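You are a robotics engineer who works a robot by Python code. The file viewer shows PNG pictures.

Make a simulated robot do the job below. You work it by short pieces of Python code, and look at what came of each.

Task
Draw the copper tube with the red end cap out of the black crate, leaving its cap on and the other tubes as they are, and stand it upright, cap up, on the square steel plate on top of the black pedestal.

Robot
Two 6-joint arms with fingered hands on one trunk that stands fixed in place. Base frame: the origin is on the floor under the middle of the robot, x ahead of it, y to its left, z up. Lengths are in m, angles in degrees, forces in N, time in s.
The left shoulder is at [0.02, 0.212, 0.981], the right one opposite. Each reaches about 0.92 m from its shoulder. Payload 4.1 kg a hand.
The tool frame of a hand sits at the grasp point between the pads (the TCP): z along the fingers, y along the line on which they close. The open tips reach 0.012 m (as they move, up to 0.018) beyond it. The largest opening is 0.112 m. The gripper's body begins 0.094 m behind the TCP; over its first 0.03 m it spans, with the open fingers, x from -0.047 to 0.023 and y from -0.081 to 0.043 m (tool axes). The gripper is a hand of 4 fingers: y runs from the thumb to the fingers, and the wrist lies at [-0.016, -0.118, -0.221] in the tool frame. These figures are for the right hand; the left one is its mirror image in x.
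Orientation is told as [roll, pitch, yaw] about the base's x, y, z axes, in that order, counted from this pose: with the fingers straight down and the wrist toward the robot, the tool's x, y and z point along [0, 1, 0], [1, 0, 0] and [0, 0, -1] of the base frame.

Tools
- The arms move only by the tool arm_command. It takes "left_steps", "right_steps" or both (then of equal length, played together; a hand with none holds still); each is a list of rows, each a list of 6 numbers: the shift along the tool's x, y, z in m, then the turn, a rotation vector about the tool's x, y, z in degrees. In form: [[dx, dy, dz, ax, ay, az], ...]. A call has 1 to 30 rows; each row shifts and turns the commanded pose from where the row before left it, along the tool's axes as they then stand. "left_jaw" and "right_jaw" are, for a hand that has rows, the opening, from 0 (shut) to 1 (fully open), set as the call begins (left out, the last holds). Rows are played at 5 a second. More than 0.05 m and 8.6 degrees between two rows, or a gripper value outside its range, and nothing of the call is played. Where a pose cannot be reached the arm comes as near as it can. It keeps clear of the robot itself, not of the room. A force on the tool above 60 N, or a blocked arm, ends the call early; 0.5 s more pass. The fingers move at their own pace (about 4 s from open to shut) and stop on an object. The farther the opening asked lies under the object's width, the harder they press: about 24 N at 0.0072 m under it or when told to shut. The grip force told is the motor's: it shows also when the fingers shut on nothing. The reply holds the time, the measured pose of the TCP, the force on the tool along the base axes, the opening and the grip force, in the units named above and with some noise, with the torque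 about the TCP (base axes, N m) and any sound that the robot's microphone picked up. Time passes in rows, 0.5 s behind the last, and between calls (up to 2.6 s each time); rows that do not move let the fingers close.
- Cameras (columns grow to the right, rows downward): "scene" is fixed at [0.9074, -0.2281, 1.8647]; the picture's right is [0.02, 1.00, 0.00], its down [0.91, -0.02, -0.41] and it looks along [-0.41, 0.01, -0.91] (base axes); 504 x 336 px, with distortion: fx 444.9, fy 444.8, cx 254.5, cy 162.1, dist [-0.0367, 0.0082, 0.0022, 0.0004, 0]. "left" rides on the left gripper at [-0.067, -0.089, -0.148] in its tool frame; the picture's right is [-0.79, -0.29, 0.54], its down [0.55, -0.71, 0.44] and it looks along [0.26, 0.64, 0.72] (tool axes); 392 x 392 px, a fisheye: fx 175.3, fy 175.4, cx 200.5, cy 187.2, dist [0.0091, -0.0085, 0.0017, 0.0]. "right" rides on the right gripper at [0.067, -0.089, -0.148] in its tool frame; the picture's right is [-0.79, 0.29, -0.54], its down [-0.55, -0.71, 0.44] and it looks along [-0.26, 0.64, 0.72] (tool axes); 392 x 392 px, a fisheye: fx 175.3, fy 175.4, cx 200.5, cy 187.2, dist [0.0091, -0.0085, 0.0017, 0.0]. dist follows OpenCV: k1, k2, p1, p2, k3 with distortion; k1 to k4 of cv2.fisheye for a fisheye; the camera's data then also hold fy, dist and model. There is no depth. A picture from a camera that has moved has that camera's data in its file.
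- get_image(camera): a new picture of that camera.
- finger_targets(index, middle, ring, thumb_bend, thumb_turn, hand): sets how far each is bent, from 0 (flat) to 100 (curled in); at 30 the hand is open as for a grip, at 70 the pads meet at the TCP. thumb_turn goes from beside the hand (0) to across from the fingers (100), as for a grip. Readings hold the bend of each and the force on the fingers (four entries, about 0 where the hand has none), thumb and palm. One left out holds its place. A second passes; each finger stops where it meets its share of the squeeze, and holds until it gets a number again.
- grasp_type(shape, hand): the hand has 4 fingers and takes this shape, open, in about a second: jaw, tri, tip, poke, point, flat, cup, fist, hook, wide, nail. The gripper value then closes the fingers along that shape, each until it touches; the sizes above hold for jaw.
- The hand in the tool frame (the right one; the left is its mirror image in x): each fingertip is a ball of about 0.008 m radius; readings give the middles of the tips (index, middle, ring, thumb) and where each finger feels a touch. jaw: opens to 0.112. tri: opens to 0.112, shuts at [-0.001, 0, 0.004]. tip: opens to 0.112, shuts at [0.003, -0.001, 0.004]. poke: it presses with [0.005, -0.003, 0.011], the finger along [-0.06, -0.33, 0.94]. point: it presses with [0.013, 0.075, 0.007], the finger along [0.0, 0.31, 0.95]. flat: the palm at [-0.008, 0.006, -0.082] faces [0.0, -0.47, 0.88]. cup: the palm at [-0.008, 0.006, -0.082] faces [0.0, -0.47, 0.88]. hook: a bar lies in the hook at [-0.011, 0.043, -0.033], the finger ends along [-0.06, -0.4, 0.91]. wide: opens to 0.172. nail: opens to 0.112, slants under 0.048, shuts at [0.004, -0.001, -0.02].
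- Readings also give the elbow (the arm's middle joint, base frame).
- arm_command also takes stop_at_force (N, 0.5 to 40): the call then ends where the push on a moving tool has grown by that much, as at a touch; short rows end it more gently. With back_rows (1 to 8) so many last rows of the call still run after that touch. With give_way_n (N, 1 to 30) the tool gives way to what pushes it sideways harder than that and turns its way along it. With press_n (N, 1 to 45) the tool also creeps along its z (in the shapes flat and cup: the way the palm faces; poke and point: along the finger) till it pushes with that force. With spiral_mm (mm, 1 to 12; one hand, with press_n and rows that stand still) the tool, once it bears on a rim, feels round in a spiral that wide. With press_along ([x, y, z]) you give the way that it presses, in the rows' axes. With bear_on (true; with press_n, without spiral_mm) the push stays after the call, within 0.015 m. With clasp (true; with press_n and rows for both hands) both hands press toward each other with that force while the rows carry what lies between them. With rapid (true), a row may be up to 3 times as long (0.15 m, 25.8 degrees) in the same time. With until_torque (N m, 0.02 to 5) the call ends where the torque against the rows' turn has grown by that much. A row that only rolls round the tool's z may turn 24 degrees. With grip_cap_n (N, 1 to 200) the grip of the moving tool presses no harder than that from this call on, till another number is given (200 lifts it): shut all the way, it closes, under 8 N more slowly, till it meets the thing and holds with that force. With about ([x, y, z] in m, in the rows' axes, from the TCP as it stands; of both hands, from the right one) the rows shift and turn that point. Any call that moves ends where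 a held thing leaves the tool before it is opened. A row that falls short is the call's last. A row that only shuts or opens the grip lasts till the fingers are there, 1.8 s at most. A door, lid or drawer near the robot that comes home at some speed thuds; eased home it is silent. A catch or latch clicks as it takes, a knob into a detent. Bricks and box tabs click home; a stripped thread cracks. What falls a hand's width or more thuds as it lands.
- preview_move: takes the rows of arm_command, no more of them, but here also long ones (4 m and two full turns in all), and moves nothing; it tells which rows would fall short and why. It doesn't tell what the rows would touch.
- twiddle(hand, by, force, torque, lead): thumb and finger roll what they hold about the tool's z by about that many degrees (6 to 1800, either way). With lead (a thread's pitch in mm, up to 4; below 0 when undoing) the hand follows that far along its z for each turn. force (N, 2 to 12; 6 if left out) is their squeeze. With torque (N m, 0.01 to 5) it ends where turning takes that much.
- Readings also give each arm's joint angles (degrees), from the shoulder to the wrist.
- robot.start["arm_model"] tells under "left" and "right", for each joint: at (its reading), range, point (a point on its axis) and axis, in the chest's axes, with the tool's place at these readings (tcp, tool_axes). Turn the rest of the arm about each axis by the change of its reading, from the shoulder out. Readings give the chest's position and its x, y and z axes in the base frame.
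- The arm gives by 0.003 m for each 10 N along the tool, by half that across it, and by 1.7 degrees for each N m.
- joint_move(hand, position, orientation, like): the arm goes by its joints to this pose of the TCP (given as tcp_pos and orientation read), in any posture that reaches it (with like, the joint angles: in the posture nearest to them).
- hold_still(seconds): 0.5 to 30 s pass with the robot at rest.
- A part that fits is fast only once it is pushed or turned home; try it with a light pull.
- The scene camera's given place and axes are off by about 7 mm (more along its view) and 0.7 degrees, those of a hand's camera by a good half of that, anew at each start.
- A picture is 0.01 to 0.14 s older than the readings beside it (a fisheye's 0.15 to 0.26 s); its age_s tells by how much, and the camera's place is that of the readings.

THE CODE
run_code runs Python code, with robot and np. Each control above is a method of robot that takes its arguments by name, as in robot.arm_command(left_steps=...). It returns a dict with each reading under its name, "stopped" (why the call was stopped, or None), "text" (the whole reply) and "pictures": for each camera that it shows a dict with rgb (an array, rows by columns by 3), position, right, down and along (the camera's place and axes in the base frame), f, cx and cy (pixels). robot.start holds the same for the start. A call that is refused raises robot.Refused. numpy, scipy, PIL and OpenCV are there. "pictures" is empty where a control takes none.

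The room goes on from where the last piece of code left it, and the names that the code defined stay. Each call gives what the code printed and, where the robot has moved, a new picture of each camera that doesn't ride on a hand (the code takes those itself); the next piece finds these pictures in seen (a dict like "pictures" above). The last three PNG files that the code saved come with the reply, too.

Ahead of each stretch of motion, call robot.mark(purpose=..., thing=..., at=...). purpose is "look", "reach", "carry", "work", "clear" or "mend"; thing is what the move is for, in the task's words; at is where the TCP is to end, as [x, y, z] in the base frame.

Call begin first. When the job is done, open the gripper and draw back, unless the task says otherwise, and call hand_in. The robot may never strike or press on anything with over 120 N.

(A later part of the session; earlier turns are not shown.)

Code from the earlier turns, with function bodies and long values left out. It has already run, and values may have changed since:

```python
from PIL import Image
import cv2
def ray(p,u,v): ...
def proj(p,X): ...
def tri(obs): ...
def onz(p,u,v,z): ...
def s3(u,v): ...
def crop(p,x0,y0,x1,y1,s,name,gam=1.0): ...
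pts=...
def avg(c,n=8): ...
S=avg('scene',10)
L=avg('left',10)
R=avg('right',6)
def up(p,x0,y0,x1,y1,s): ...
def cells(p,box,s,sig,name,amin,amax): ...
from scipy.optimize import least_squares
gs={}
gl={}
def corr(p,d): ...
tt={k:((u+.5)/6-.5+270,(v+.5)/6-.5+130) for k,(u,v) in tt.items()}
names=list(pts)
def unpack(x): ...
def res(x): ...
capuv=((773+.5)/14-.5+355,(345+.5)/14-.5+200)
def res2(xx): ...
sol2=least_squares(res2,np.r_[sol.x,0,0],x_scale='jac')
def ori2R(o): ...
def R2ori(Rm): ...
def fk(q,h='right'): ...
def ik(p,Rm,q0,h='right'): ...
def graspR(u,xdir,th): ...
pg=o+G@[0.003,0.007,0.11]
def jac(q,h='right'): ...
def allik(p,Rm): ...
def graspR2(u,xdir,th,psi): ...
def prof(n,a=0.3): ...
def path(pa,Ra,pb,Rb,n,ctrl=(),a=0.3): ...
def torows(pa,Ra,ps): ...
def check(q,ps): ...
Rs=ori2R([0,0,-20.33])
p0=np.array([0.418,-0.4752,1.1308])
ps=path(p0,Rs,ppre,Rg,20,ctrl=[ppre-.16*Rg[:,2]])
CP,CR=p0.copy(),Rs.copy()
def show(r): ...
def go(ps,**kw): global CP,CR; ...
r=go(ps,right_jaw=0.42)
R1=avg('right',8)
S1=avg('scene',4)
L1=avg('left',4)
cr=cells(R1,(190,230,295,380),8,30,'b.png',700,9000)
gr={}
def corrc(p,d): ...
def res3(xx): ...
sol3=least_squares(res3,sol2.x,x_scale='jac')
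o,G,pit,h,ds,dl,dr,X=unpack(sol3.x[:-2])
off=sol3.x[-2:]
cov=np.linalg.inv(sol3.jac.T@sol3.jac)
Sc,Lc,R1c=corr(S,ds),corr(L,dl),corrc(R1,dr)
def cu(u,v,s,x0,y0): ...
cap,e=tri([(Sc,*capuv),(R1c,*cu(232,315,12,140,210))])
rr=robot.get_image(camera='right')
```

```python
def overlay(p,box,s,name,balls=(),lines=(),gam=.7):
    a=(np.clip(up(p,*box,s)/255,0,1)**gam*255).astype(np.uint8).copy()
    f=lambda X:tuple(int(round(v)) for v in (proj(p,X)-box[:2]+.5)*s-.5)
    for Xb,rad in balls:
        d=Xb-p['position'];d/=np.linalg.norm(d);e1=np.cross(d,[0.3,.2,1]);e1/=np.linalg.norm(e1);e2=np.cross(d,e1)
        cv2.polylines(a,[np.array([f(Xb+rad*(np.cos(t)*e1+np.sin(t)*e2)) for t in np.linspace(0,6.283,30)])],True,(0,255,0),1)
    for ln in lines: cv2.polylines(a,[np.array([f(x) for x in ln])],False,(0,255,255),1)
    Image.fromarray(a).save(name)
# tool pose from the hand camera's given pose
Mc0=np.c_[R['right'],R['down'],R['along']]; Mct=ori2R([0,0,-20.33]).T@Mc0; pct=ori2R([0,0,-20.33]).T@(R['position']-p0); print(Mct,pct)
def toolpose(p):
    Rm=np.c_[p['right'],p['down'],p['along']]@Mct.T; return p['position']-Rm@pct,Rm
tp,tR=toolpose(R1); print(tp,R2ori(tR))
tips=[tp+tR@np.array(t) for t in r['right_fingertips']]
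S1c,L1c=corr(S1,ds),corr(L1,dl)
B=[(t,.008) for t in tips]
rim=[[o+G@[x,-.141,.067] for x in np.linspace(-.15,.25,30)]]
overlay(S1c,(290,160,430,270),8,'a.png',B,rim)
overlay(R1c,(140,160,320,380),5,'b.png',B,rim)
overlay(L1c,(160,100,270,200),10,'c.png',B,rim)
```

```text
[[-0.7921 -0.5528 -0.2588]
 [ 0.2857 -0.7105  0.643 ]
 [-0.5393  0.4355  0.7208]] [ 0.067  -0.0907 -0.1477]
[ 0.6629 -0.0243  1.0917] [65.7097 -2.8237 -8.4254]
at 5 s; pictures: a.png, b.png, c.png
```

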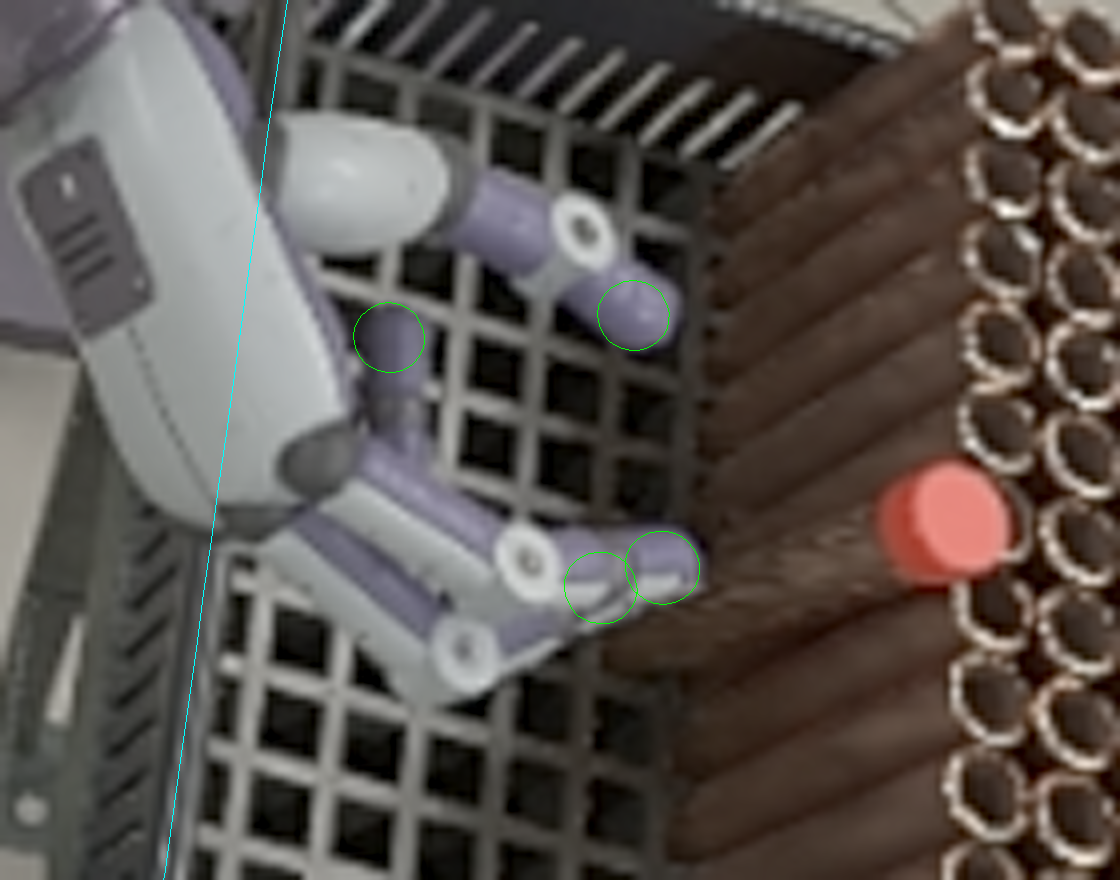

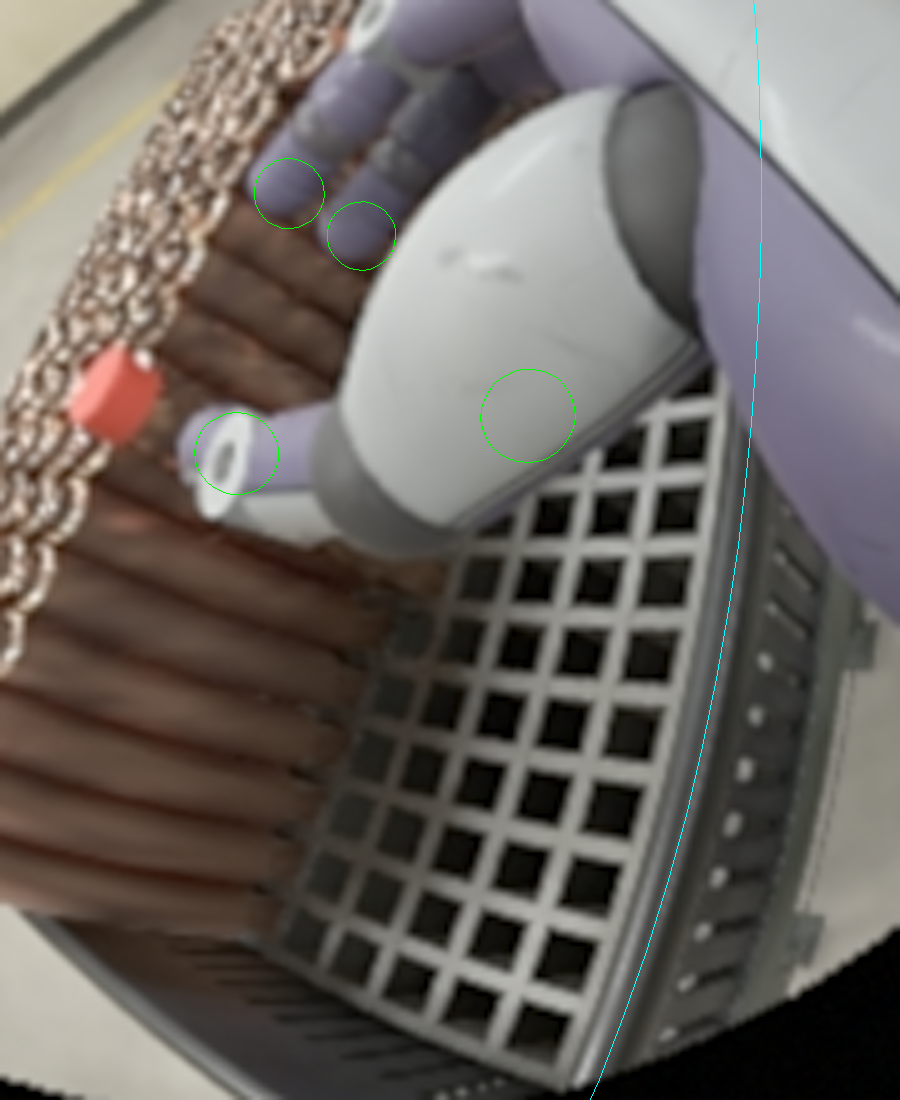

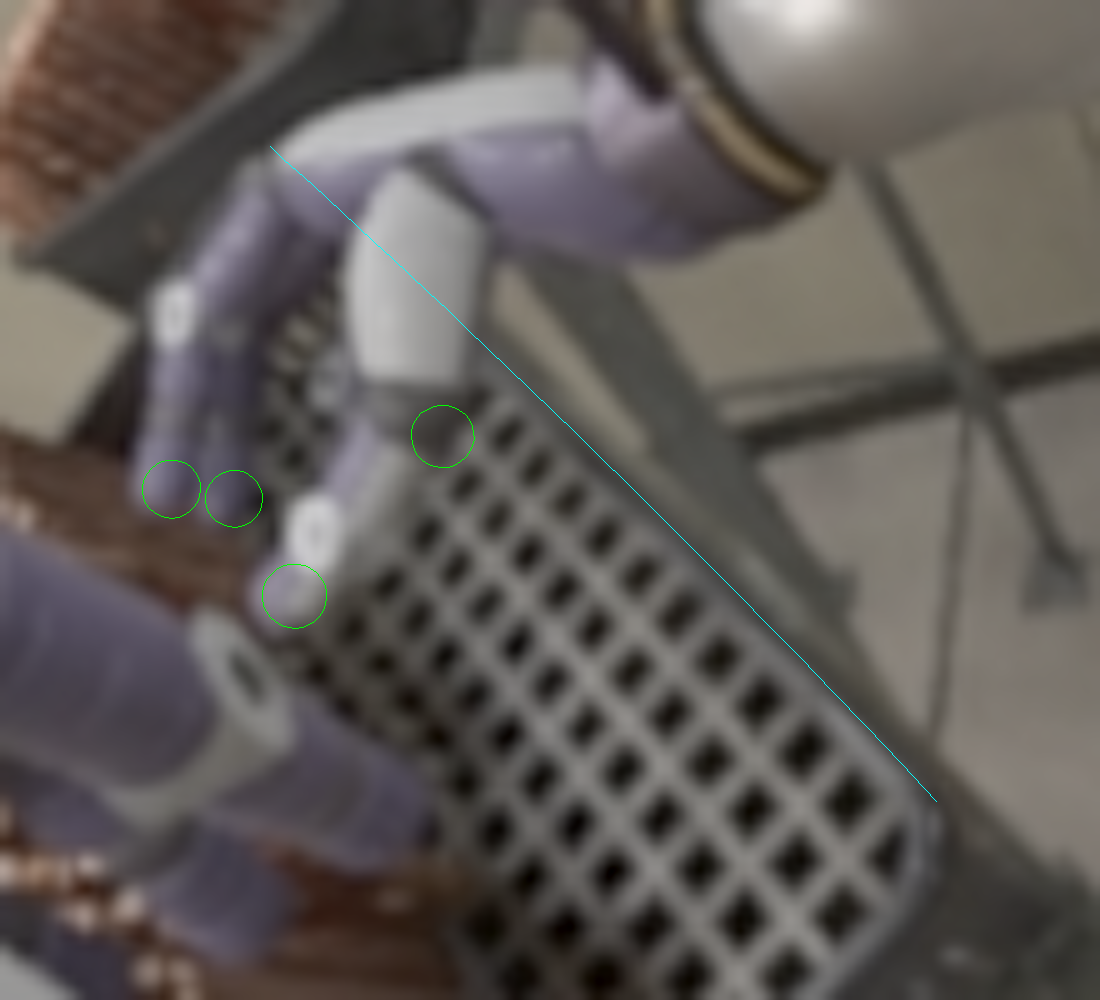

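```python
ft=[(0,3,cu(640,312,8,290,160)),(0,0,cu(666,564,8,290,160)),(0,2,cu(388,337,8,290,160)),
    (2,0,cu(281,186,5,140,160)),(2,1,cu(353,231,5,140,160)),(2,3,cu(222,447,5,140,160)),
    (1,0,cu(166,490,10,160,100)),(1,1,cu(228,500,10,160,100)),(1,3,cu(287,600,10,160,100))]
capR=cu(232,315,12,140,210)
def res4(xx):
    o,G,pit,h,ds,dl,dr,X=unpack(xx[:-2]); cams=(corr(S,ds),corr(L,dl),corrc(R1,dr)); e=list(res3(xx))
    for c,k,uv in ft: e+=list((proj(cams[c],tips[k])-uv)/(1.0 if c==2 else .6))
    return np.array(e)
sol4=least_squares(res4,sol3.x,x_scale='jac'); o,G,pit,h,ds,dl,dr,X=unpack(sol4.x[:-2]); off=sol4.x[-2:]
print(o,G,pit,h,off,sep='\n');print(ds,dl,dr,X[:4],sep='\n');print(np.sqrt(np.mean(sol4.fun**2)),sol4.fun[-18:])
Sc,Lc,R1c=corr(S,ds),corr(L,dl),corrc(R1,dr)
cap,e=tri([(Sc,*capuv),(R1c,*capR)]); print('cap',cap,e,G.T@(cap-o))
rimobs=[(Sc,cu(u,v,8,290,160)) for u,v in[(178,830),(200,680),(290,60)]]+[(R1c,cu(u,v,5,140,160)) for u,v in[(700,700),(655,880),(590,1060)]]+[(Lc,cu(u,v,10,160,100)) for u,v in[(700,585),(850,735)]]
def fr(x):
    e=[]
    for c,uv in rimobs:
        oo,d=ray(c,*uv); n=np.cross(d,G[:,0]);n/=np.linalg.norm(n); e.append((o+G@[0,x[0],x[1]]-oo)@n)
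    return e
sr=least_squares(fr,[-.14,.06]);print('rim',sr.x,sr.fun)
ut=(cap-(o+G@[0.0003,0.001,0]));ut/=np.linalg.norm(ut);print('axis',ut)
for th,psi in [(7,4),(5,4),(4,3)]:
    Rg=graspR2(ut,G[:,0],th,psi); pax=cap-ut*0.037; pg=pax-0.0035*Rg[:,2]
    q,e=ik(pg,Rg,r['right_joint angles']); print(th,psi,pg,q.round(0),jac(q))
    for k in [4,5,6]: print('   j',k,G.T@(fk(q)[2][k]-o))
    for t in [(-.052,0,-.09),(-.052,-.04,-.14),(-.016,-.118,-.221),(.008,.026,.0055),(-.011,.026,.004),(0,-.027,.003)]: print('   ',t,G.T@(pg+Rg@t-o))
    print('   cam',pg+Rg@pct)
```

```text
[0.6716 0.0114 0.9327]
[[ 0.9752  0.2204 -0.0174]
 [-0.2092  0.9455  0.2497]
 [ 0.0715 -0.2398  0.9682]]
0.02276242711665161
0.12197765562774417
[-0.0085  0.0098]
[-0.0064  0.0035 -0.0015 -0.0098  0.0017  0.0051]
[-0.0017 -0.0021  0.0017 -0.      0.0012  0.0038]
[ 0.0026  0.0009  0.0045 -0.0016  0.0046  0.0032]
[[ 0.4799 -0.4659  0.7407]
 [ 0.6287 -0.3335  0.7408]
 [ 0.741  -0.4613  0.7407]
 [ 0.5914 -0.5931  0.7408]]
0.3874814907810462 [-0.4043  0.1838  0.2508  0.2048  1.103  -0.3939 -0.1071  0.4765  0.0709
 -0.0015  0.8528  0.31   -0.1701 -0.2106 -0.0538 -0.23    0.1473 -0.6761]
cap [0.6753 0.0581 1.0651] [0.0006, 0.0006] [0.0034 0.0132 0.1397]
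rim [-0.1358  0.0601] [-0.001  -0.0007  0.0003  0.0001  0.0001  0.0007  0.0009 -0.0003]
axis [0.0233 0.3266 0.9449]
7 4 [0.674  0.0429 1.0316] [-14.  42.   0.  76.  73.  17. -27.] 0.1111723392044693
   j 4 [-0.2141 -0.3436  0.2465]
   j 5 [-0.0994 -0.2209  0.1364]
   j 6 [-0.0614 -0.1635  0.1236]
    (-0.052, 0, -0.09) [ 0.0086 -0.092   0.0713]
    (-0.052, -0.04, -0.14) [-0.0277 -0.1435  0.0827]
    (-0.016, -0.118, -0.221) [-0.0992 -0.2204  0.1368]
    (0.008, 0.026, 0.0055) [0.0285 0.0154 0.1095]
    (-0.011, 0.026, 0.004) [0.0283 0.01   0.0912]
    (0, -0.027, 0.003) [-0.0243  0.0077  0.1037]
   cam [ 0.5652 -0.0449  1.154 ]
5 4 [0.674  0.0429 1.0315] [-13.  43.   0.  76.  79.  18. -34.] 0.11561622538434596
   j 4 [-0.2097 -0.348   0.2394]
   j 5 [-0.0995 -0.2218  0.1286]
   j 6 [-0.0615 -0.164   0.1177]
    (-0.052, 0, -0.09) [ 0.0084 -0.0909  0.0677]
    (-0.052, -0.04, -0.14) [-0.0279 -0.1427  0.0774]
    (-0.016, -0.118, -0.221) [-0.0993 -0.2213  0.129 ]
    (0.008, 0.026, 0.0055) [0.0285 0.0151 0.1096]
    (-0.011, 0.026, 0.004) [0.0283 0.0104 0.0912]
    (0, -0.027, 0.003) [-0.0243  0.0077  0.1037]
   cam [ 0.5646 -0.0492  1.1502]
4 3 [0.6739 0.0429 1.0315] [-12.  43.   0.  77.  86.  19. -40.] 0.11108325954936414
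   j 4 [-0.2084 -0.3511  0.2354]
   j 5 [-0.1036 -0.2204  0.1246]
   j 6 [-0.0646 -0.1631  0.1147]
    (-0.052, 0, -0.09) [ 0.0066 -0.0904  0.066 ]
    (-0.052, -0.04, -0.14) [-0.0306 -0.1417  0.0748]
    (-0.016, -0.118, -0.221) [-0.1035 -0.2199  0.125 ]
    (0.008, 0.026, 0.0055) [0.0286 0.0145 0.1097]
    (-0.011, 0.026, 0.004) [0.0283 0.0101 0.0912]
    (0, -0.027, 0.003) [-0.0244  0.0082  0.1036]
   cam [ 0.5621 -0.0494  1.1477]
at 5 s; pictures: none, as the robot has not moved
```

```python
Rg=graspR2(ut,G[:,0],4,2.5); pax=cap-ut*0.037; pg=pax-0.0045*Rg[:,2]
ps=path(CP,CR,pg,Rg,10,ctrl=[pg-.04*Rg[:,2]],a=0.4)
check(np.array(r['right_joint angles']),ps)
print(robot.preview_move(right_steps=torows(CP,CR,ps))['text'])
robot.mark(purpose='reach',thing='copper tube with the red end cap',at=[float(v) for v in pg])
r=go(ps,right_jaw=0.33)
R2=avg('right',6); S2=avg('scene',6)
R2c,S2c=corrc(R2,dr),corr(S2,ds)
tp,tR=toolpose(R2); print(tp,R2ori(tR))
B=[(tp+tR@np.array(t),.008) for t in r['right_fingertips']]
ax=[[cap-ut*s for s in np.linspace(0,.14,10)]]
overlay(S2c,(350,185,440,270),12,'a.png',B,ax,.6)
overlay(R2c,(130,160,290,300),7,'b.png',B,ax,.55)
```

```text
[ 0.663 -0.022  1.09 ] [-11.  34.   0.  77.  63.  23. -18.] 0.0 0.157
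[ 0.664 -0.017  1.083] [-11.  35.   0.  77.  65.  22. -20.] 0.0 0.152
[ 0.665 -0.01   1.074] [-11.  36.   0.  78.  68.  22. -24.] 0.0 0.145
[ 0.666 -0.002  1.064] [-11.  37.   0.  78.  72.  21. -27.] 0.0 0.137
[0.667 0.008 1.055] [-11.  38.   0.  78.  76.  20. -31.] 0.0 0.13
[0.669 0.017 1.047] [-11.  40.   0.  78.  80.  20. -35.] 0.0 0.123
[0.671 0.026 1.04 ] [-11.  41.   0.  78.  83.  19. -38.] 0.0 0.117
[0.672 0.034 1.035] [-12.  42.   0.  78.  86.  19. -40.] 0.0 0.112
[0.673 0.04  1.033] [-12.  42.   0.  78.  87.  18. -41.] 0.0 0.109
[0.674 0.042 1.032] [-12.  42.   0.  77.  88.  18. -42.] 0.0 0.108
every row is in reach
right fingertips at the last pose, as now bent (base frame): [[0.705, 0.044, 1.039], [0.704, 0.035, 1.021], [0.644, -0.006, 1.024], [0.643, 0.05, 1.03]]
stopped None t 7.8
  tcp_pos [0.6742, 0.0432, 1.0318]
  orientation [66.8, -2.0, -10.1]
  force [0.9, 0.6, 0.3]
  moment [0.0, 0.01, -0.07]
  finger_gap 0.0374
  grasp_force 0.0
  bend [57.0, 57.0, 94.0, 57.0, 100.0]
  finger forces [0.0, 0.0, 0.1, 0.1, 0.1, 0.0]
  fingertips [[0.0081, 0.0265, 0.0038], [-0.0117, 0.0264, 0.0038], [-0.0266, -0.0209, -0.0451], [0.001, -0.0273, 0.0026]]
  joint angles [-12.2, 42.5, 0.0, 77.2, 86.7, 18.2, -40.6]
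  cmd [0.6737 0.042  1.0318] [ 67.0003  -2.0972 -10.1521]
  > right joints allow a turn about the tool's z of: [0.0, -100.0]
[0.6756 0.0422 1.0322] [ 66.9383  -1.9338 -10.0006]
at 8 s; pictures: scene, a.png, b.png
```

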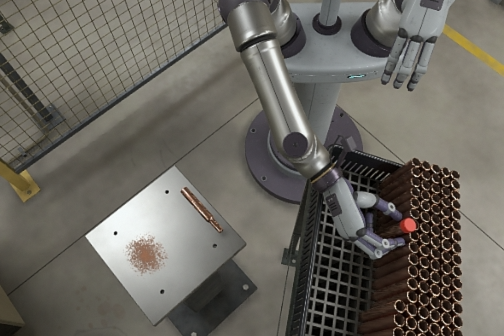

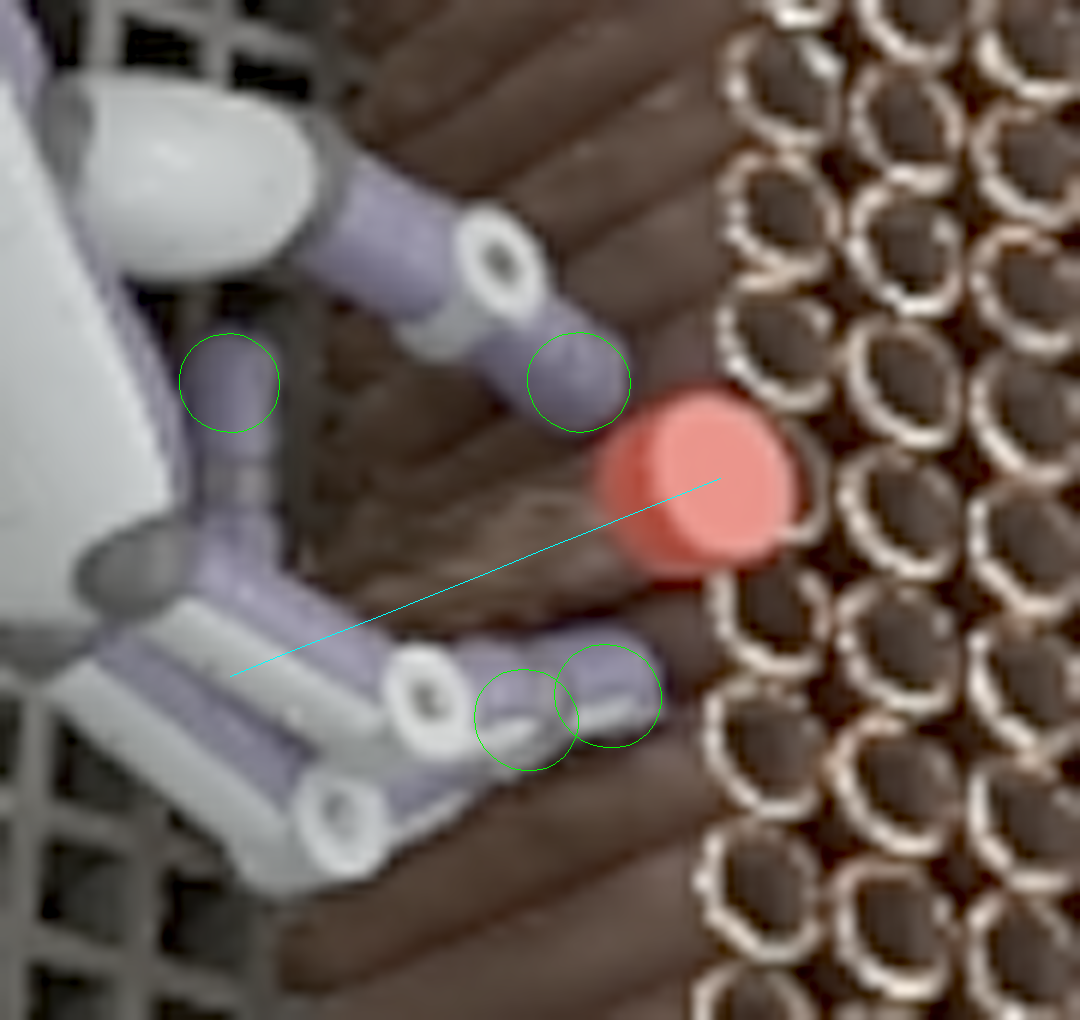

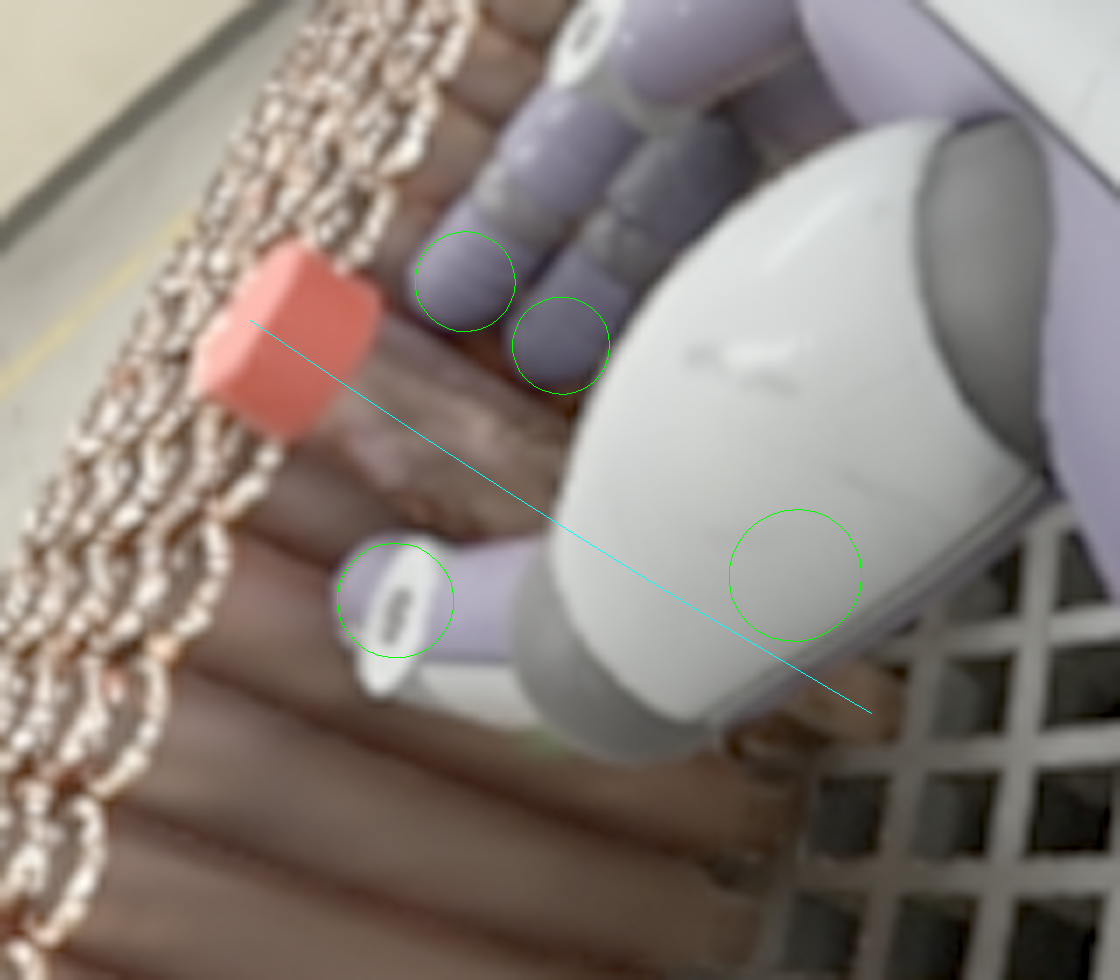

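```python
r=go([(CP,CR)]*3,right_jaw=0.0,grip_cap_n=16)
R3=avg('right',6); S3=avg('scene',6)
R3c,S3c=corrc(R3,dr),corr(S3,ds)
tp,tR=toolpose(R3); print(tp,R2ori(tR))
B=[(tp+tR@np.array(t),.008) for t in r['right_fingertips']]
overlay(S3c,(350,185,440,270),12,'a.png',B,ax,.6)
overlay(R3c,(130,160,290,300),7,'b.png',B,ax,.55)
```

```text
stopped None t 10.0
  tcp_pos [0.6744, 0.0428, 1.0323]
  orientation [66.9, -2.0, -10.1]
  force [0.0, -0.1, 0.2]
  moment [0.01, -0.06, 0.04]
  finger_gap 0.0159
  grasp_force 16.0
  bend [65.0, 65.0, 100.0, 63.0, 100.0]
  finger forces [6.6, 8.8, 0.1, 0.0, 14.9, 0.1]
  fingertips [[0.0074, 0.0153, 0.004], [-0.0112, 0.0138, 0.005], [-0.0276, -0.0248, -0.0603], [0.0001, -0.0189, 0.0028]]
  joint angles [-12.2, 42.5, 0.0, 77.1, 86.8, 18.3, -40.7]
  cmd [0.6737 0.042  1.0318] [ 67.0003  -2.0972 -10.1521]
  > right_touch: [[0.0062, 0.0095, 0.0049], [-0.0104, 0.0094, 0.0053], -, [-0.0002, -0.0124, 0.0038]]
  > right joints allow a turn about the tool's z of: [0.0, -100.0]
[0.6758 0.0418 1.0326] [66.9656 -2.0314 -9.993 ]
at 10 s; pictures: scene, a.png, b.png
```

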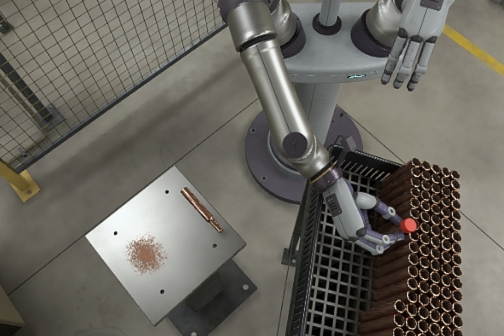

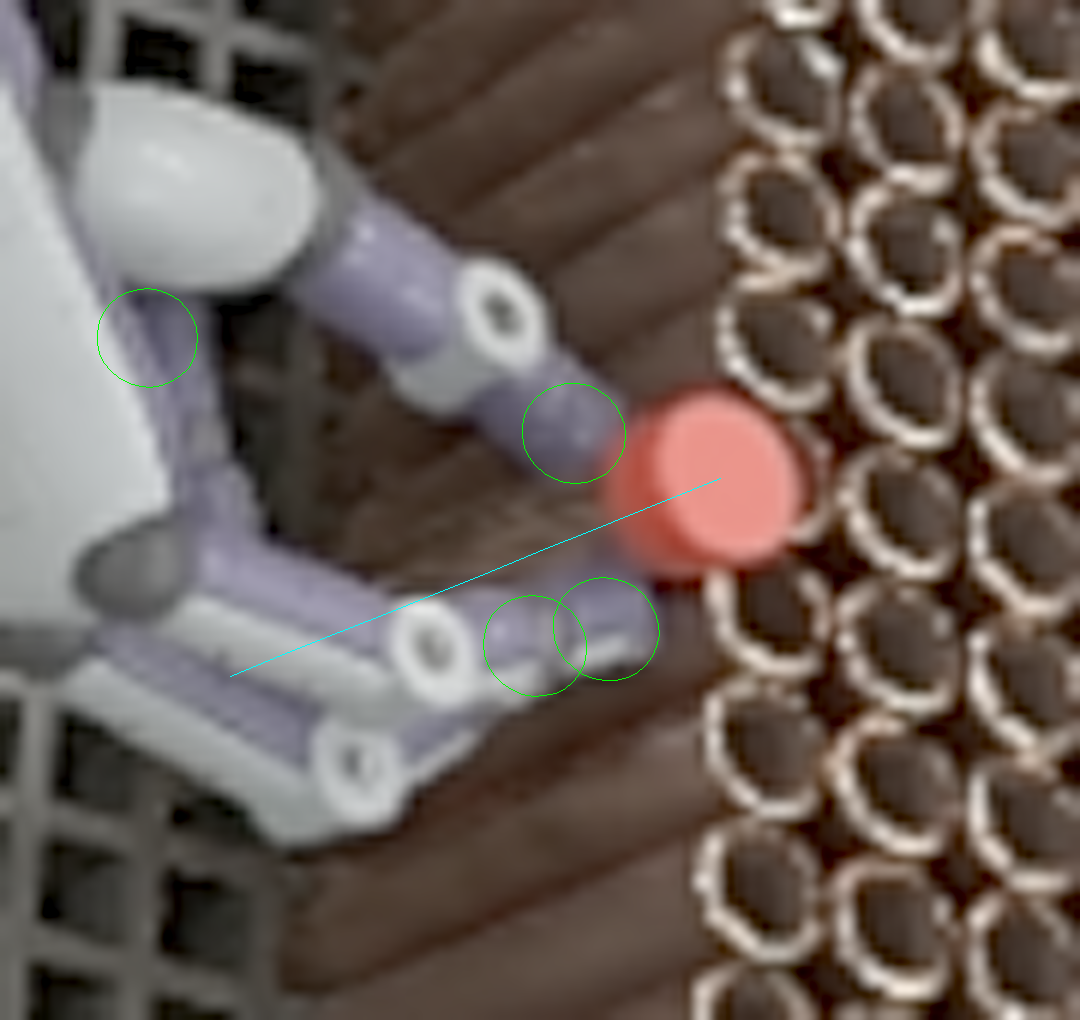

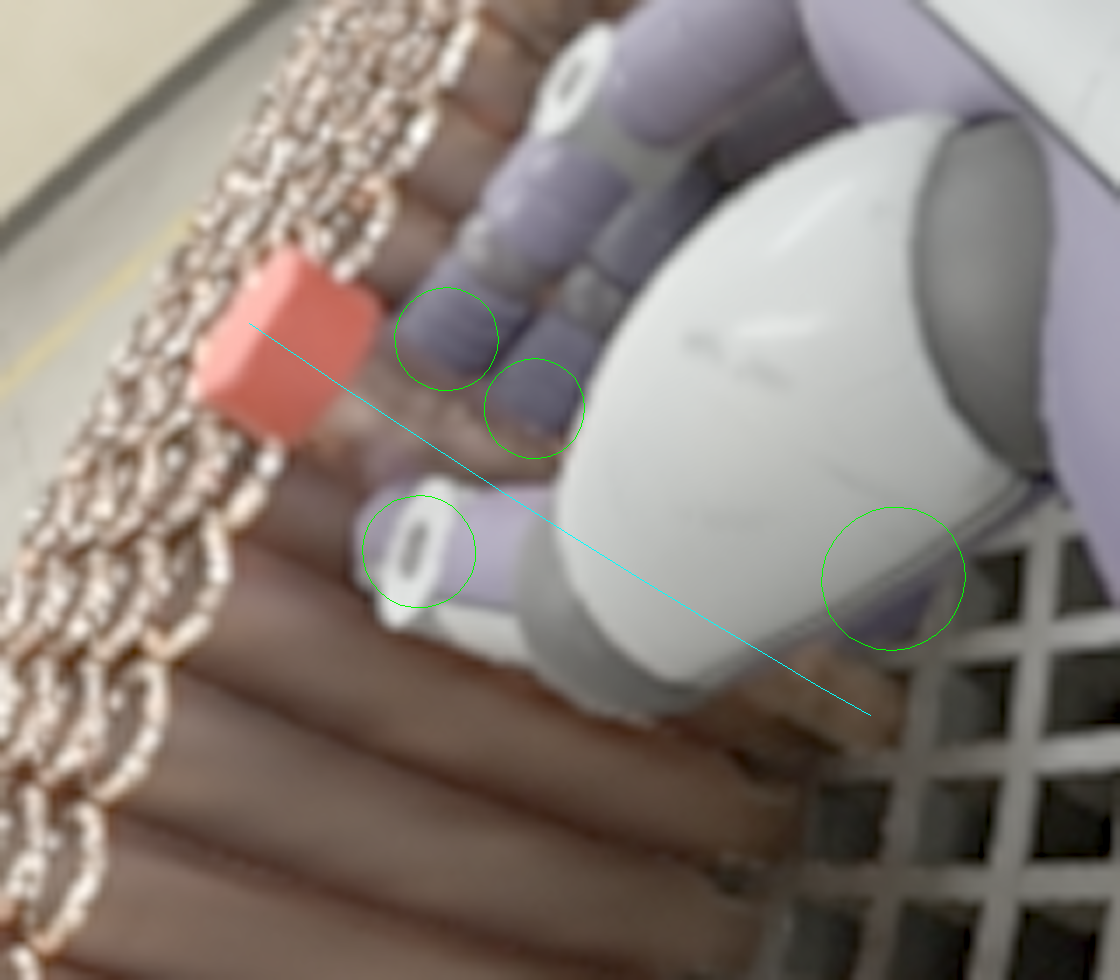

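```python
dv=ut-0.03*G[:,1]; dv/=np.linalg.norm(dv)
pl=CP+0.06*dv
ps=path(CP,CR,pl,CR,13,a=0.15)
check(np.array(r['right_joint angles']),ps[2::3])
robot.mark(purpose='work',thing='copper tube with the red end cap',at=[float(v) for v in pl])
r=go(ps,stop_at_force=10)
R4=avg('right',6); S4=avg('scene',6); L4=avg('left',6)
R4c,S4c,L4c=corrc(R4,dr),corr(S4,ds),corr(L4,dl)
tp,tR=toolpose(R4); print(tp,R2ori(tR))
ax4=[[cap+.06*dv-ut*s for s in np.linspace(0,.17,10)]]
overlay(S4c,(350,175,460,270),10,'a.png',(),ax4,.6)
overlay(R4c,(130,160,320,310),6,'b.png',(),ax4,.55)
overlay(L4c,(140,130,240,230),10,'c.png',(),ax4,.55)
```

```text
[0.674 0.046 1.043] [-13.  42.   0.  77.  84.  17. -37.] 0.0 0.105
[0.674 0.05  1.058] [-15.  41.   0.  75.  77.  16. -29.] 0.0 0.103
[0.674 0.055 1.073] [-17.  40.   0.  74.  70.  15. -21.] 0.0 0.103
[0.675 0.059 1.087] [-19.  40.   0.  73.  63.  14. -13.] 0.0 0.103
stopped None t 13.0
  tcp_pos [0.676, 0.059, 1.0892]
  orientation [67.0, -2.1, -10.2]
  force [-0.9, 0.0, -0.5]
  moment [0.01, 0.04, 0.0]
  finger_gap 0.0158
  grasp_force 15.6
  bend [65.0, 65.0, 100.0, 63.0, 100.0]
  finger forces [7.0, 7.8, 0.0, 0.1, 15.0, 0.0]
  fingertips [[0.0074, 0.0153, 0.004], [-0.0112, 0.0138, 0.005], [-0.0269, -0.0245, -0.063], [0.0001, -0.0189, 0.0028]]
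  joint angles [-19.0, 39.9, 0.0, 72.9, 61.0, 14.1, -10.7]
  cmd [0.6747 0.0599 1.0891] [ 67.0003  -2.0972 -10.1521]
  > right_touch: [[0.0083, 0.0107, 0.0045], [-0.0112, 0.0086, 0.0054], -, [0.0004, -0.0116, 0.0038]]
  > right joints allow a turn about the tool's z of: [0.0, 0.0]
[0.6765 0.0605 1.0887] [66.9797 -1.9847 -9.9788]
at 13 s; pictures: scene, a.png, b.png, c.png
```

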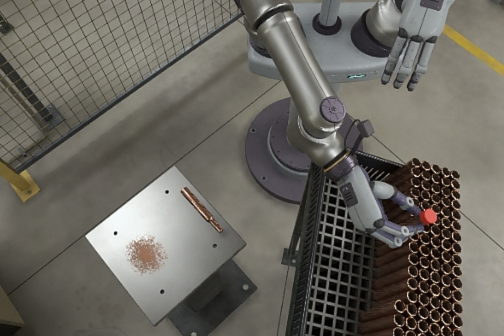

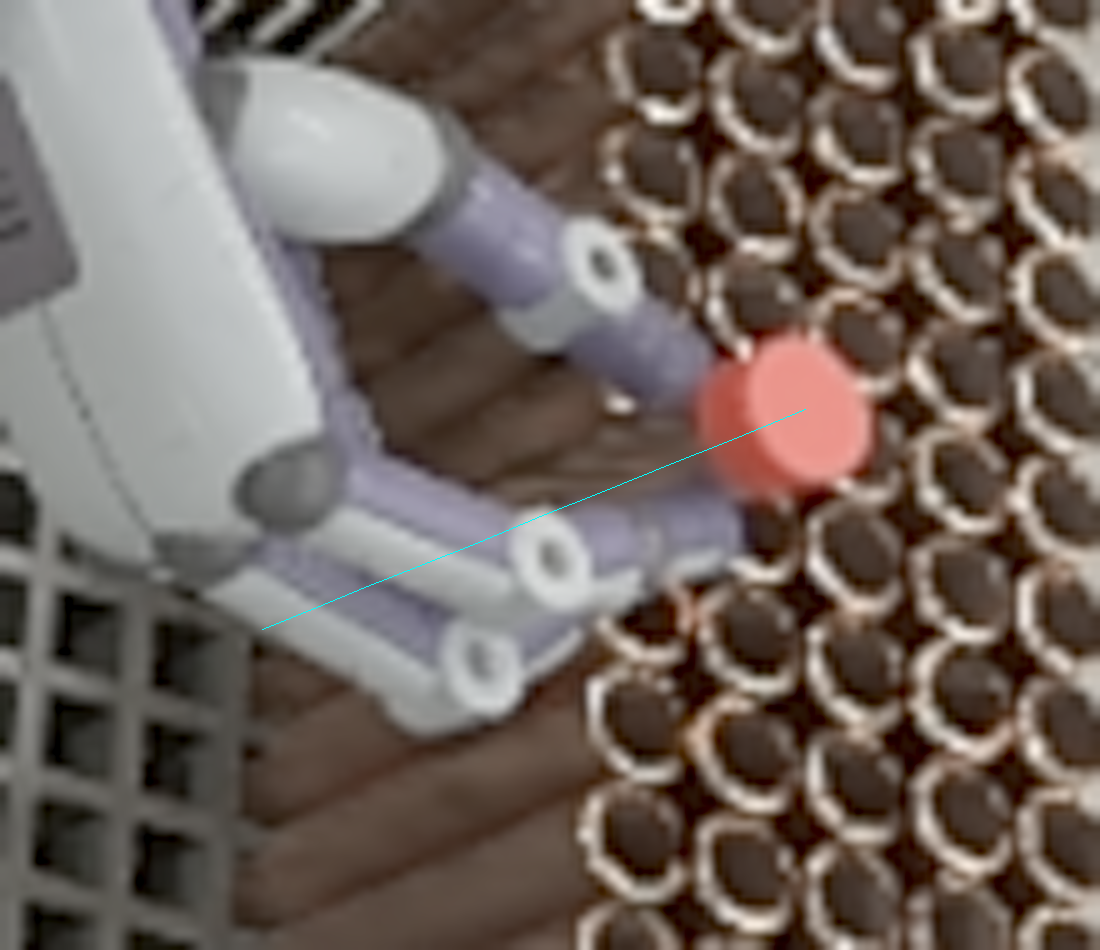

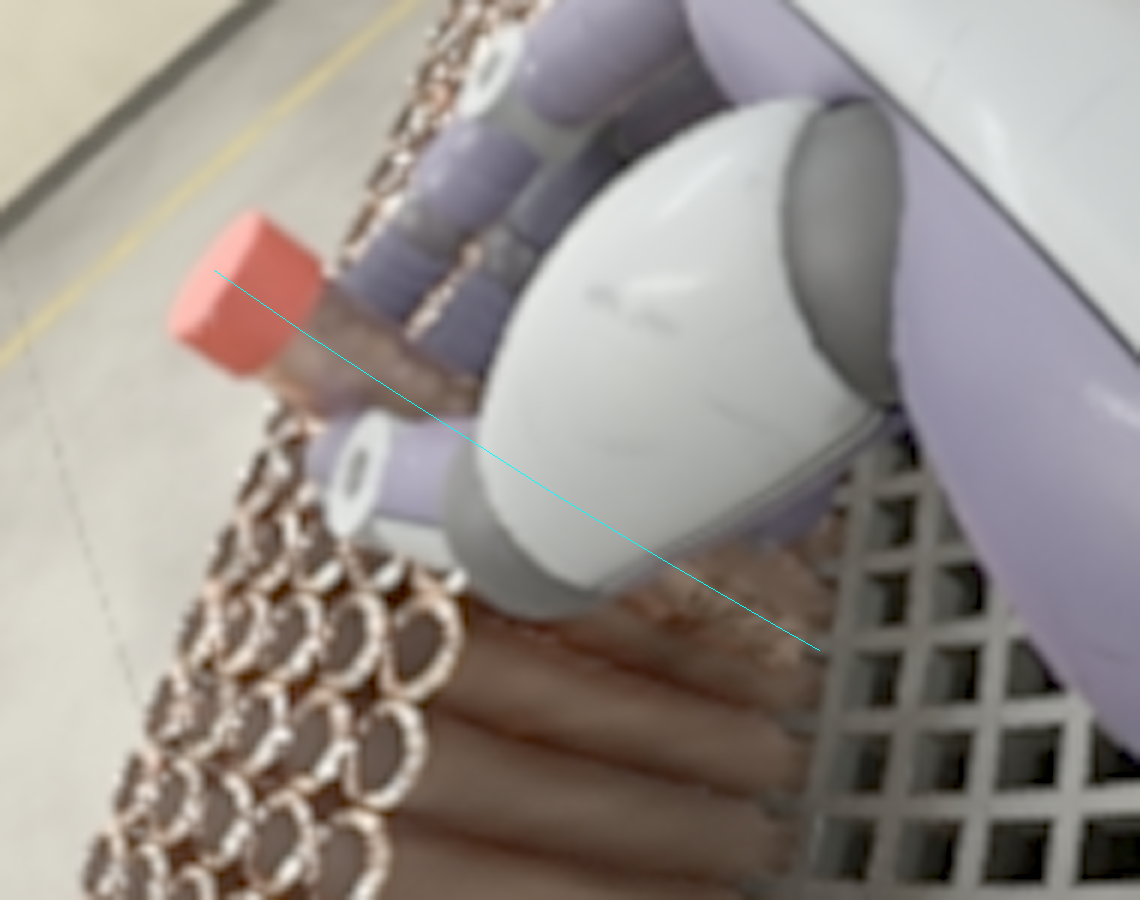

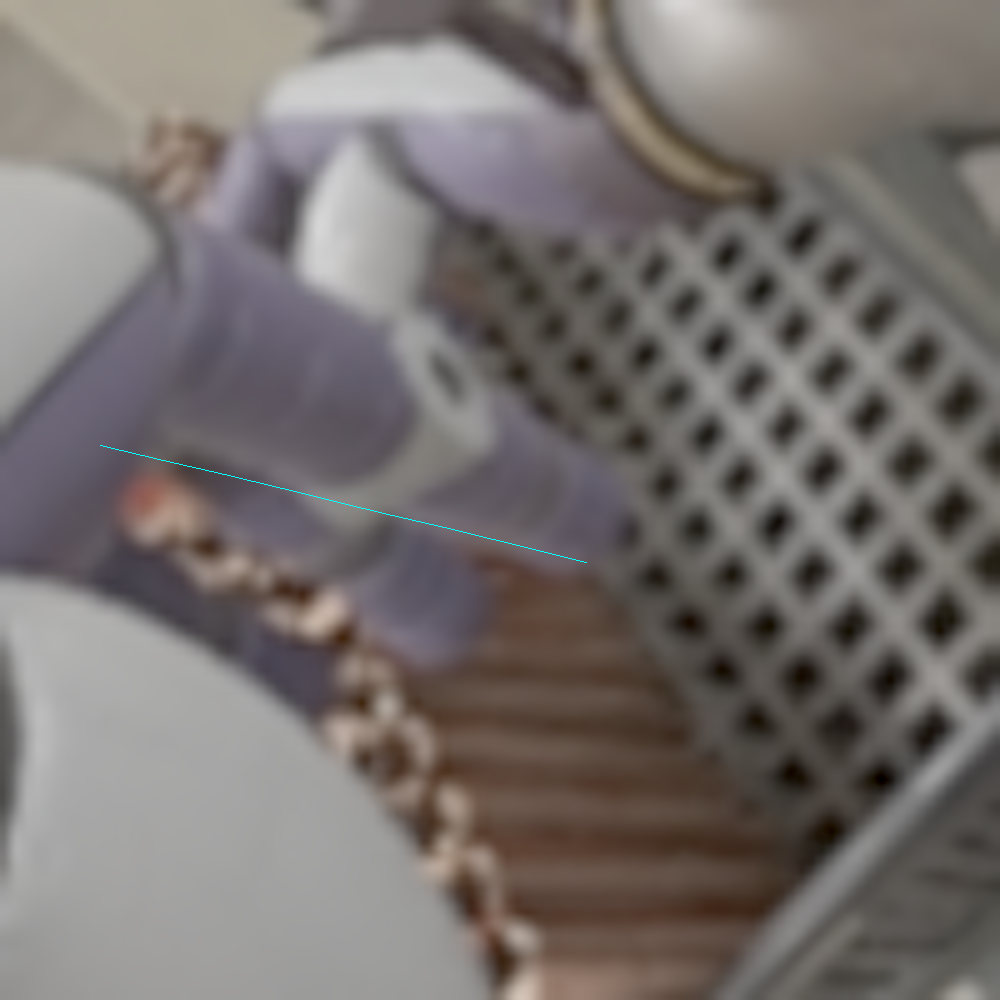

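```python
zp=0.7407
print('dust',onz(Sc,*s3(437,765),zp),onz(Sc,*s3(480,720),zp))
spot=np.array([0.600,-0.437,zp]); print(proj(Sc,spot)*3)
u_t=Rg.T@ut; cap_t=Rg.T@(cap-pg); bot_t=cap_t-0.17*u_t; print(u_t,cap_t,bot_t)
yaw=np.radians(-28)
Rp=graspR(np.array([0,0,1.]),np.array([np.cos(yaw),np.sin(yaw),0]),4)
ph=spot+[0,0,.02]-Rp@bot_t
ps=path(CP,CR,ph,Rp,30,ctrl=[CP+[-.008,-.035,.10],np.array([.64,-.22,1.33]),np.array([ph[0],ph[1],1.13])],a=0.3)
rows=np.array(torows(CP,CR,ps)); print(np.linalg.norm(rows[:,:3],axis=1).max())
q=np.array(r['right_joint angles'])
for p,Rm in ps:
    q,e=ik(p,Rm,q); print(p.round(3),'bot',(G.T@(p+Rm@bot_t-o)).round(3),q.round(0),round(float(jac(q)),3),round(e,4),(p+Rm@pct).round(2))
print(robot.preview_move(right_steps=rows.tolist())['text'])
```

```text
dust [ 0.6499 -0.5092  0.7407] [ 0.6116 -0.4753  0.7407]
[524.1519 704.9697]
[ 0.9976  0.     -0.0698] [ 0.0369 -0.      0.0019] [-0.1327 -0.      0.0138]
0.035838419107832815
[0.675 0.059 1.091] bot [0.001 0.001 0.032] [-19.  40.   0.  73.  62.  14. -12.] 0.104 0.0 [ 0.56 -0.03  1.21]
[0.674 0.058 1.095] bot [ 0.001 -0.001  0.035] [-19.  39.   0.  73.  61.  14. -11.] 0.104 0.0 [ 0.56 -0.03  1.21]
[0.674 0.054 1.102] bot [ 0.002 -0.006  0.042] [-19.  39.   0.  73.  60.  14.  -9.] 0.104 0.0 [ 0.56 -0.04  1.22]
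[0.672 0.048 1.112] bot [ 0.002 -0.013  0.05 ] [-19.  37.   0.  74.  58.  14.  -7.] 0.105 0.0 [ 0.56 -0.04  1.23]
[0.671 0.039 1.125] bot [ 0.003 -0.024  0.06 ] [-19.  36.   0.  74.  56.  14.  -4.] 0.108 0.0 [ 0.56 -0.05  1.24]
[0.669 0.026 1.139] bot [ 0.005 -0.038  0.07 ] [-19.  34.   0.  74.  54.  15.  -2.] 0.113 0.0 [ 0.55 -0.07  1.25]
[0.667 0.009 1.154] bot [ 0.007 -0.057  0.08 ] [-18.  32.   0.  75.  53.  16.   1.] 0.119 0.0 [ 0.55 -0.08  1.26]
[ 0.664 -0.012  1.168] bot [ 0.009 -0.079  0.089] [-17.  30.   0.  75.  52.  17.   2.] 0.128 0.0 [ 0.54 -0.1   1.28]
[ 0.661 -0.036  1.182] bot [ 0.011 -0.104  0.096] [-15.  28.   0.  76.  51.  19.   3.] 0.138 0.0 [ 0.54 -0.13  1.29]
[ 0.657 -0.062  1.193] bot [ 0.014 -0.13   0.1  ] [-12.  26.   0.  76.  52.  21.   3.] 0.151 0.0 [ 0.53 -0.15  1.3 ]
[ 0.653 -0.09   1.201] bot [ 0.016 -0.157  0.102] [-10.  24.   0.  76.  53.  24.   2.] 0.164 0.0 [ 0.53 -0.18  1.3 ]
[ 0.649 -0.119  1.206] bot [ 0.018 -0.185  0.1  ] [-7. 22.  0. 76. 55. 26. -0.] 0.178 0.0 [ 0.52 -0.21  1.31]
[ 0.645 -0.149  1.209] bot [ 0.02  -0.213  0.095] [-3. 21.  0. 76. 57. 29. -2.] 0.193 0.0 [ 0.52 -0.24  1.31]
[ 0.64  -0.18   1.207] bot [ 0.022 -0.241  0.086] [ 1. 20.  0. 76. 60. 33. -5.] 0.208 0.0 [ 0.51 -0.27  1.31]
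[ 0.636 -0.21   1.202] bot [ 0.023 -0.268  0.074] [ 5. 19.  0. 76. 63. 36. -8.] 0.224 0.0 [ 0.51 -0.3   1.3 ]
[ 0.631 -0.241  1.194] bot [ 0.024 -0.294  0.059] [ 10.  19.   0.  76.  66.  39. -11.] 0.239 0.0 [ 0.5  -0.33  1.29]
[ 0.627 -0.27   1.182] bot [ 0.025 -0.318  0.04 ] [ 14.  20.   0.  76.  69.  43. -14.] 0.254 0.0 [ 0.49 -0.36  1.27]
[ 0.622 -0.299  1.166] bot [ 0.025 -0.34   0.017] [ 19.  21.   0.  76.  72.  46. -18.] 0.268 0.0 [ 0.49 -0.39  1.26]
[ 0.618 -0.326  1.146] bot [ 0.025 -0.36  -0.008] [ 23.  22.   0.  76.  75.  49. -22.] 0.281 0.0 [ 0.48 -0.41  1.24]
[ 0.614 -0.351  1.123] bot [ 0.025 -0.377 -0.036] [ 28.  24.   0.  76.  77.  52. -25.] 0.293 0.0 [ 0.48 -0.44  1.21]
[ 0.61  -0.373  1.096] bot [ 0.024 -0.391 -0.067] [ 31.  26.   0.  76.  80.  55. -29.] 0.303 0.0 [ 0.47 -0.46  1.18]
[ 0.606 -0.393  1.067] bot [ 0.022 -0.402 -0.1  ] [ 35.  29.   0.  76.  82.  58. -33.] 0.311 0.0 [ 0.47 -0.48  1.15]
[ 0.604 -0.41   1.036] bot [ 0.021 -0.409 -0.134] [ 38.  33.   0.  76.  84.  60. -37.] 0.317 0.0 [ 0.46 -0.5   1.12]
[ 0.601 -0.423  1.004] bot [ 0.019 -0.412 -0.168] [ 40.  36.   0.  76.  86.  62. -40.] 0.322 0.0 [ 0.46 -0.51  1.09]
[ 0.6   -0.431  0.974] bot [ 0.017 -0.412 -0.198] [ 42.  40.   0.  75.  88.  63. -44.] 0.325 0.0 [ 0.46 -0.52  1.05]
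[ 0.599 -0.437  0.947] bot [ 0.015 -0.41  -0.226] [ 44.  43.   0.  75.  89.  64. -46.] 0.327 0.0 [ 0.45 -0.52  1.03]
[ 0.598 -0.44   0.925] bot [ 0.014 -0.406 -0.248] [ 45.  45.   0.  74.  90.  65. -49.] 0.327 0.0 [ 0.45 -0.52  1.  ]
[ 0.598 -0.441  0.908] bot [ 0.013 -0.402 -0.264] [ 45.  47.   0.  74.  91.  65. -50.] 0.328 0.0 [ 0.45 -0.52  0.99]
[ 0.598 -0.441  0.898] bot [ 0.012 -0.399 -0.274] [ 46.  49.   0.  73.  92.  66. -51.] 0.327 0.0 [ 0.45 -0.52  0.97]
[ 0.598 -0.441  0.894] bot [ 0.012 -0.398 -0.277] [ 46.  49.   0.  73.  92.  66. -51.] 0.327 0.0 [ 0.45 -0.52  0.97]
every row is in reach
right fingertips at the last pose, as now bent (base frame): [[0.613, -0.444, 0.9], [0.612, -0.444, 0.882], [0.545, -0.487, 0.871], [0.583, -0.43, 0.893]]
at 13 s; pictures: scene
```

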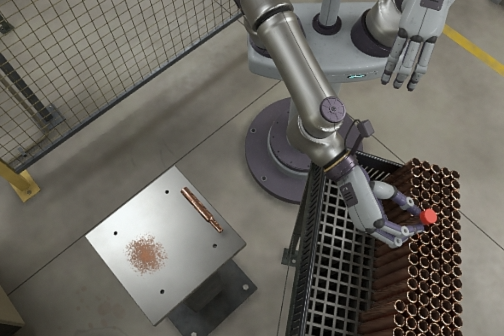

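```python
robot.mark(purpose='carry',thing='copper tube with the red end cap',at=[float(v) for v in ph-[0,0,.02]])
r=go(ps)
R5=avg('right',10); S5=avg('scene',10); L5=avg('left',10)
R5c,S5c,L5c=corrc(R5,dr),corr(S5,ds),corr(L5,dl)
tp,tR=toolpose(R5); print(tp,R2ori(tR))
ax5=[[tp+tR@(cap_t-u_t*s) for s in np.linspace(0,.17,10)]]
overlay(S5c,(130,195,200,255),16,'a.png',(),ax5,.8)
overlay(R5c,(150,180,300,300),8,'b.png',(),ax5,.7)
overlay(L5c,(275,100,345,165),15,'c.png',(),ax5,.7)
```

```text
stopped None t 19.3
  tcp_pos [0.5988, -0.4399, 0.8914]
  orientation [85.9, -0.2, -27.8]
  force [1.0, 0.7, -1.0]
  moment [0.01, 0.02, 0.02]
  finger_gap 0.0157
  grasp_force 15.9
  bend [65.0, 65.0, 100.0, 63.0, 100.0]
  finger forces [7.6, 7.1, 0.0, 0.0, 14.9, 0.1]
  fingertips [[0.0073, 0.0138, 0.004], [-0.0112, 0.0138, 0.005], [-0.0269, -0.0245, -0.063], [0.0001, -0.0189, 0.0028]]
  joint angles [45.7, 49.1, 0.0, 73.3, 91.7, 65.8, -51.6]
  cmd [ 0.5979 -0.441   0.894 ] [ 86.   0. -28.]
  > right_touch: [[0.0063, 0.009, 0.0052], [-0.0108, 0.0094, 0.0057], -, [-0.0001, -0.0115, 0.0034]]
  > right joints allow a turn about the tool's z of: [100.0, -70.0]
[ 0.5996 -0.4396  0.8946] [ 85.8766  -0.2088 -27.8714]
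at 19 s; pictures: scene, a.png, b.png, c.png
```

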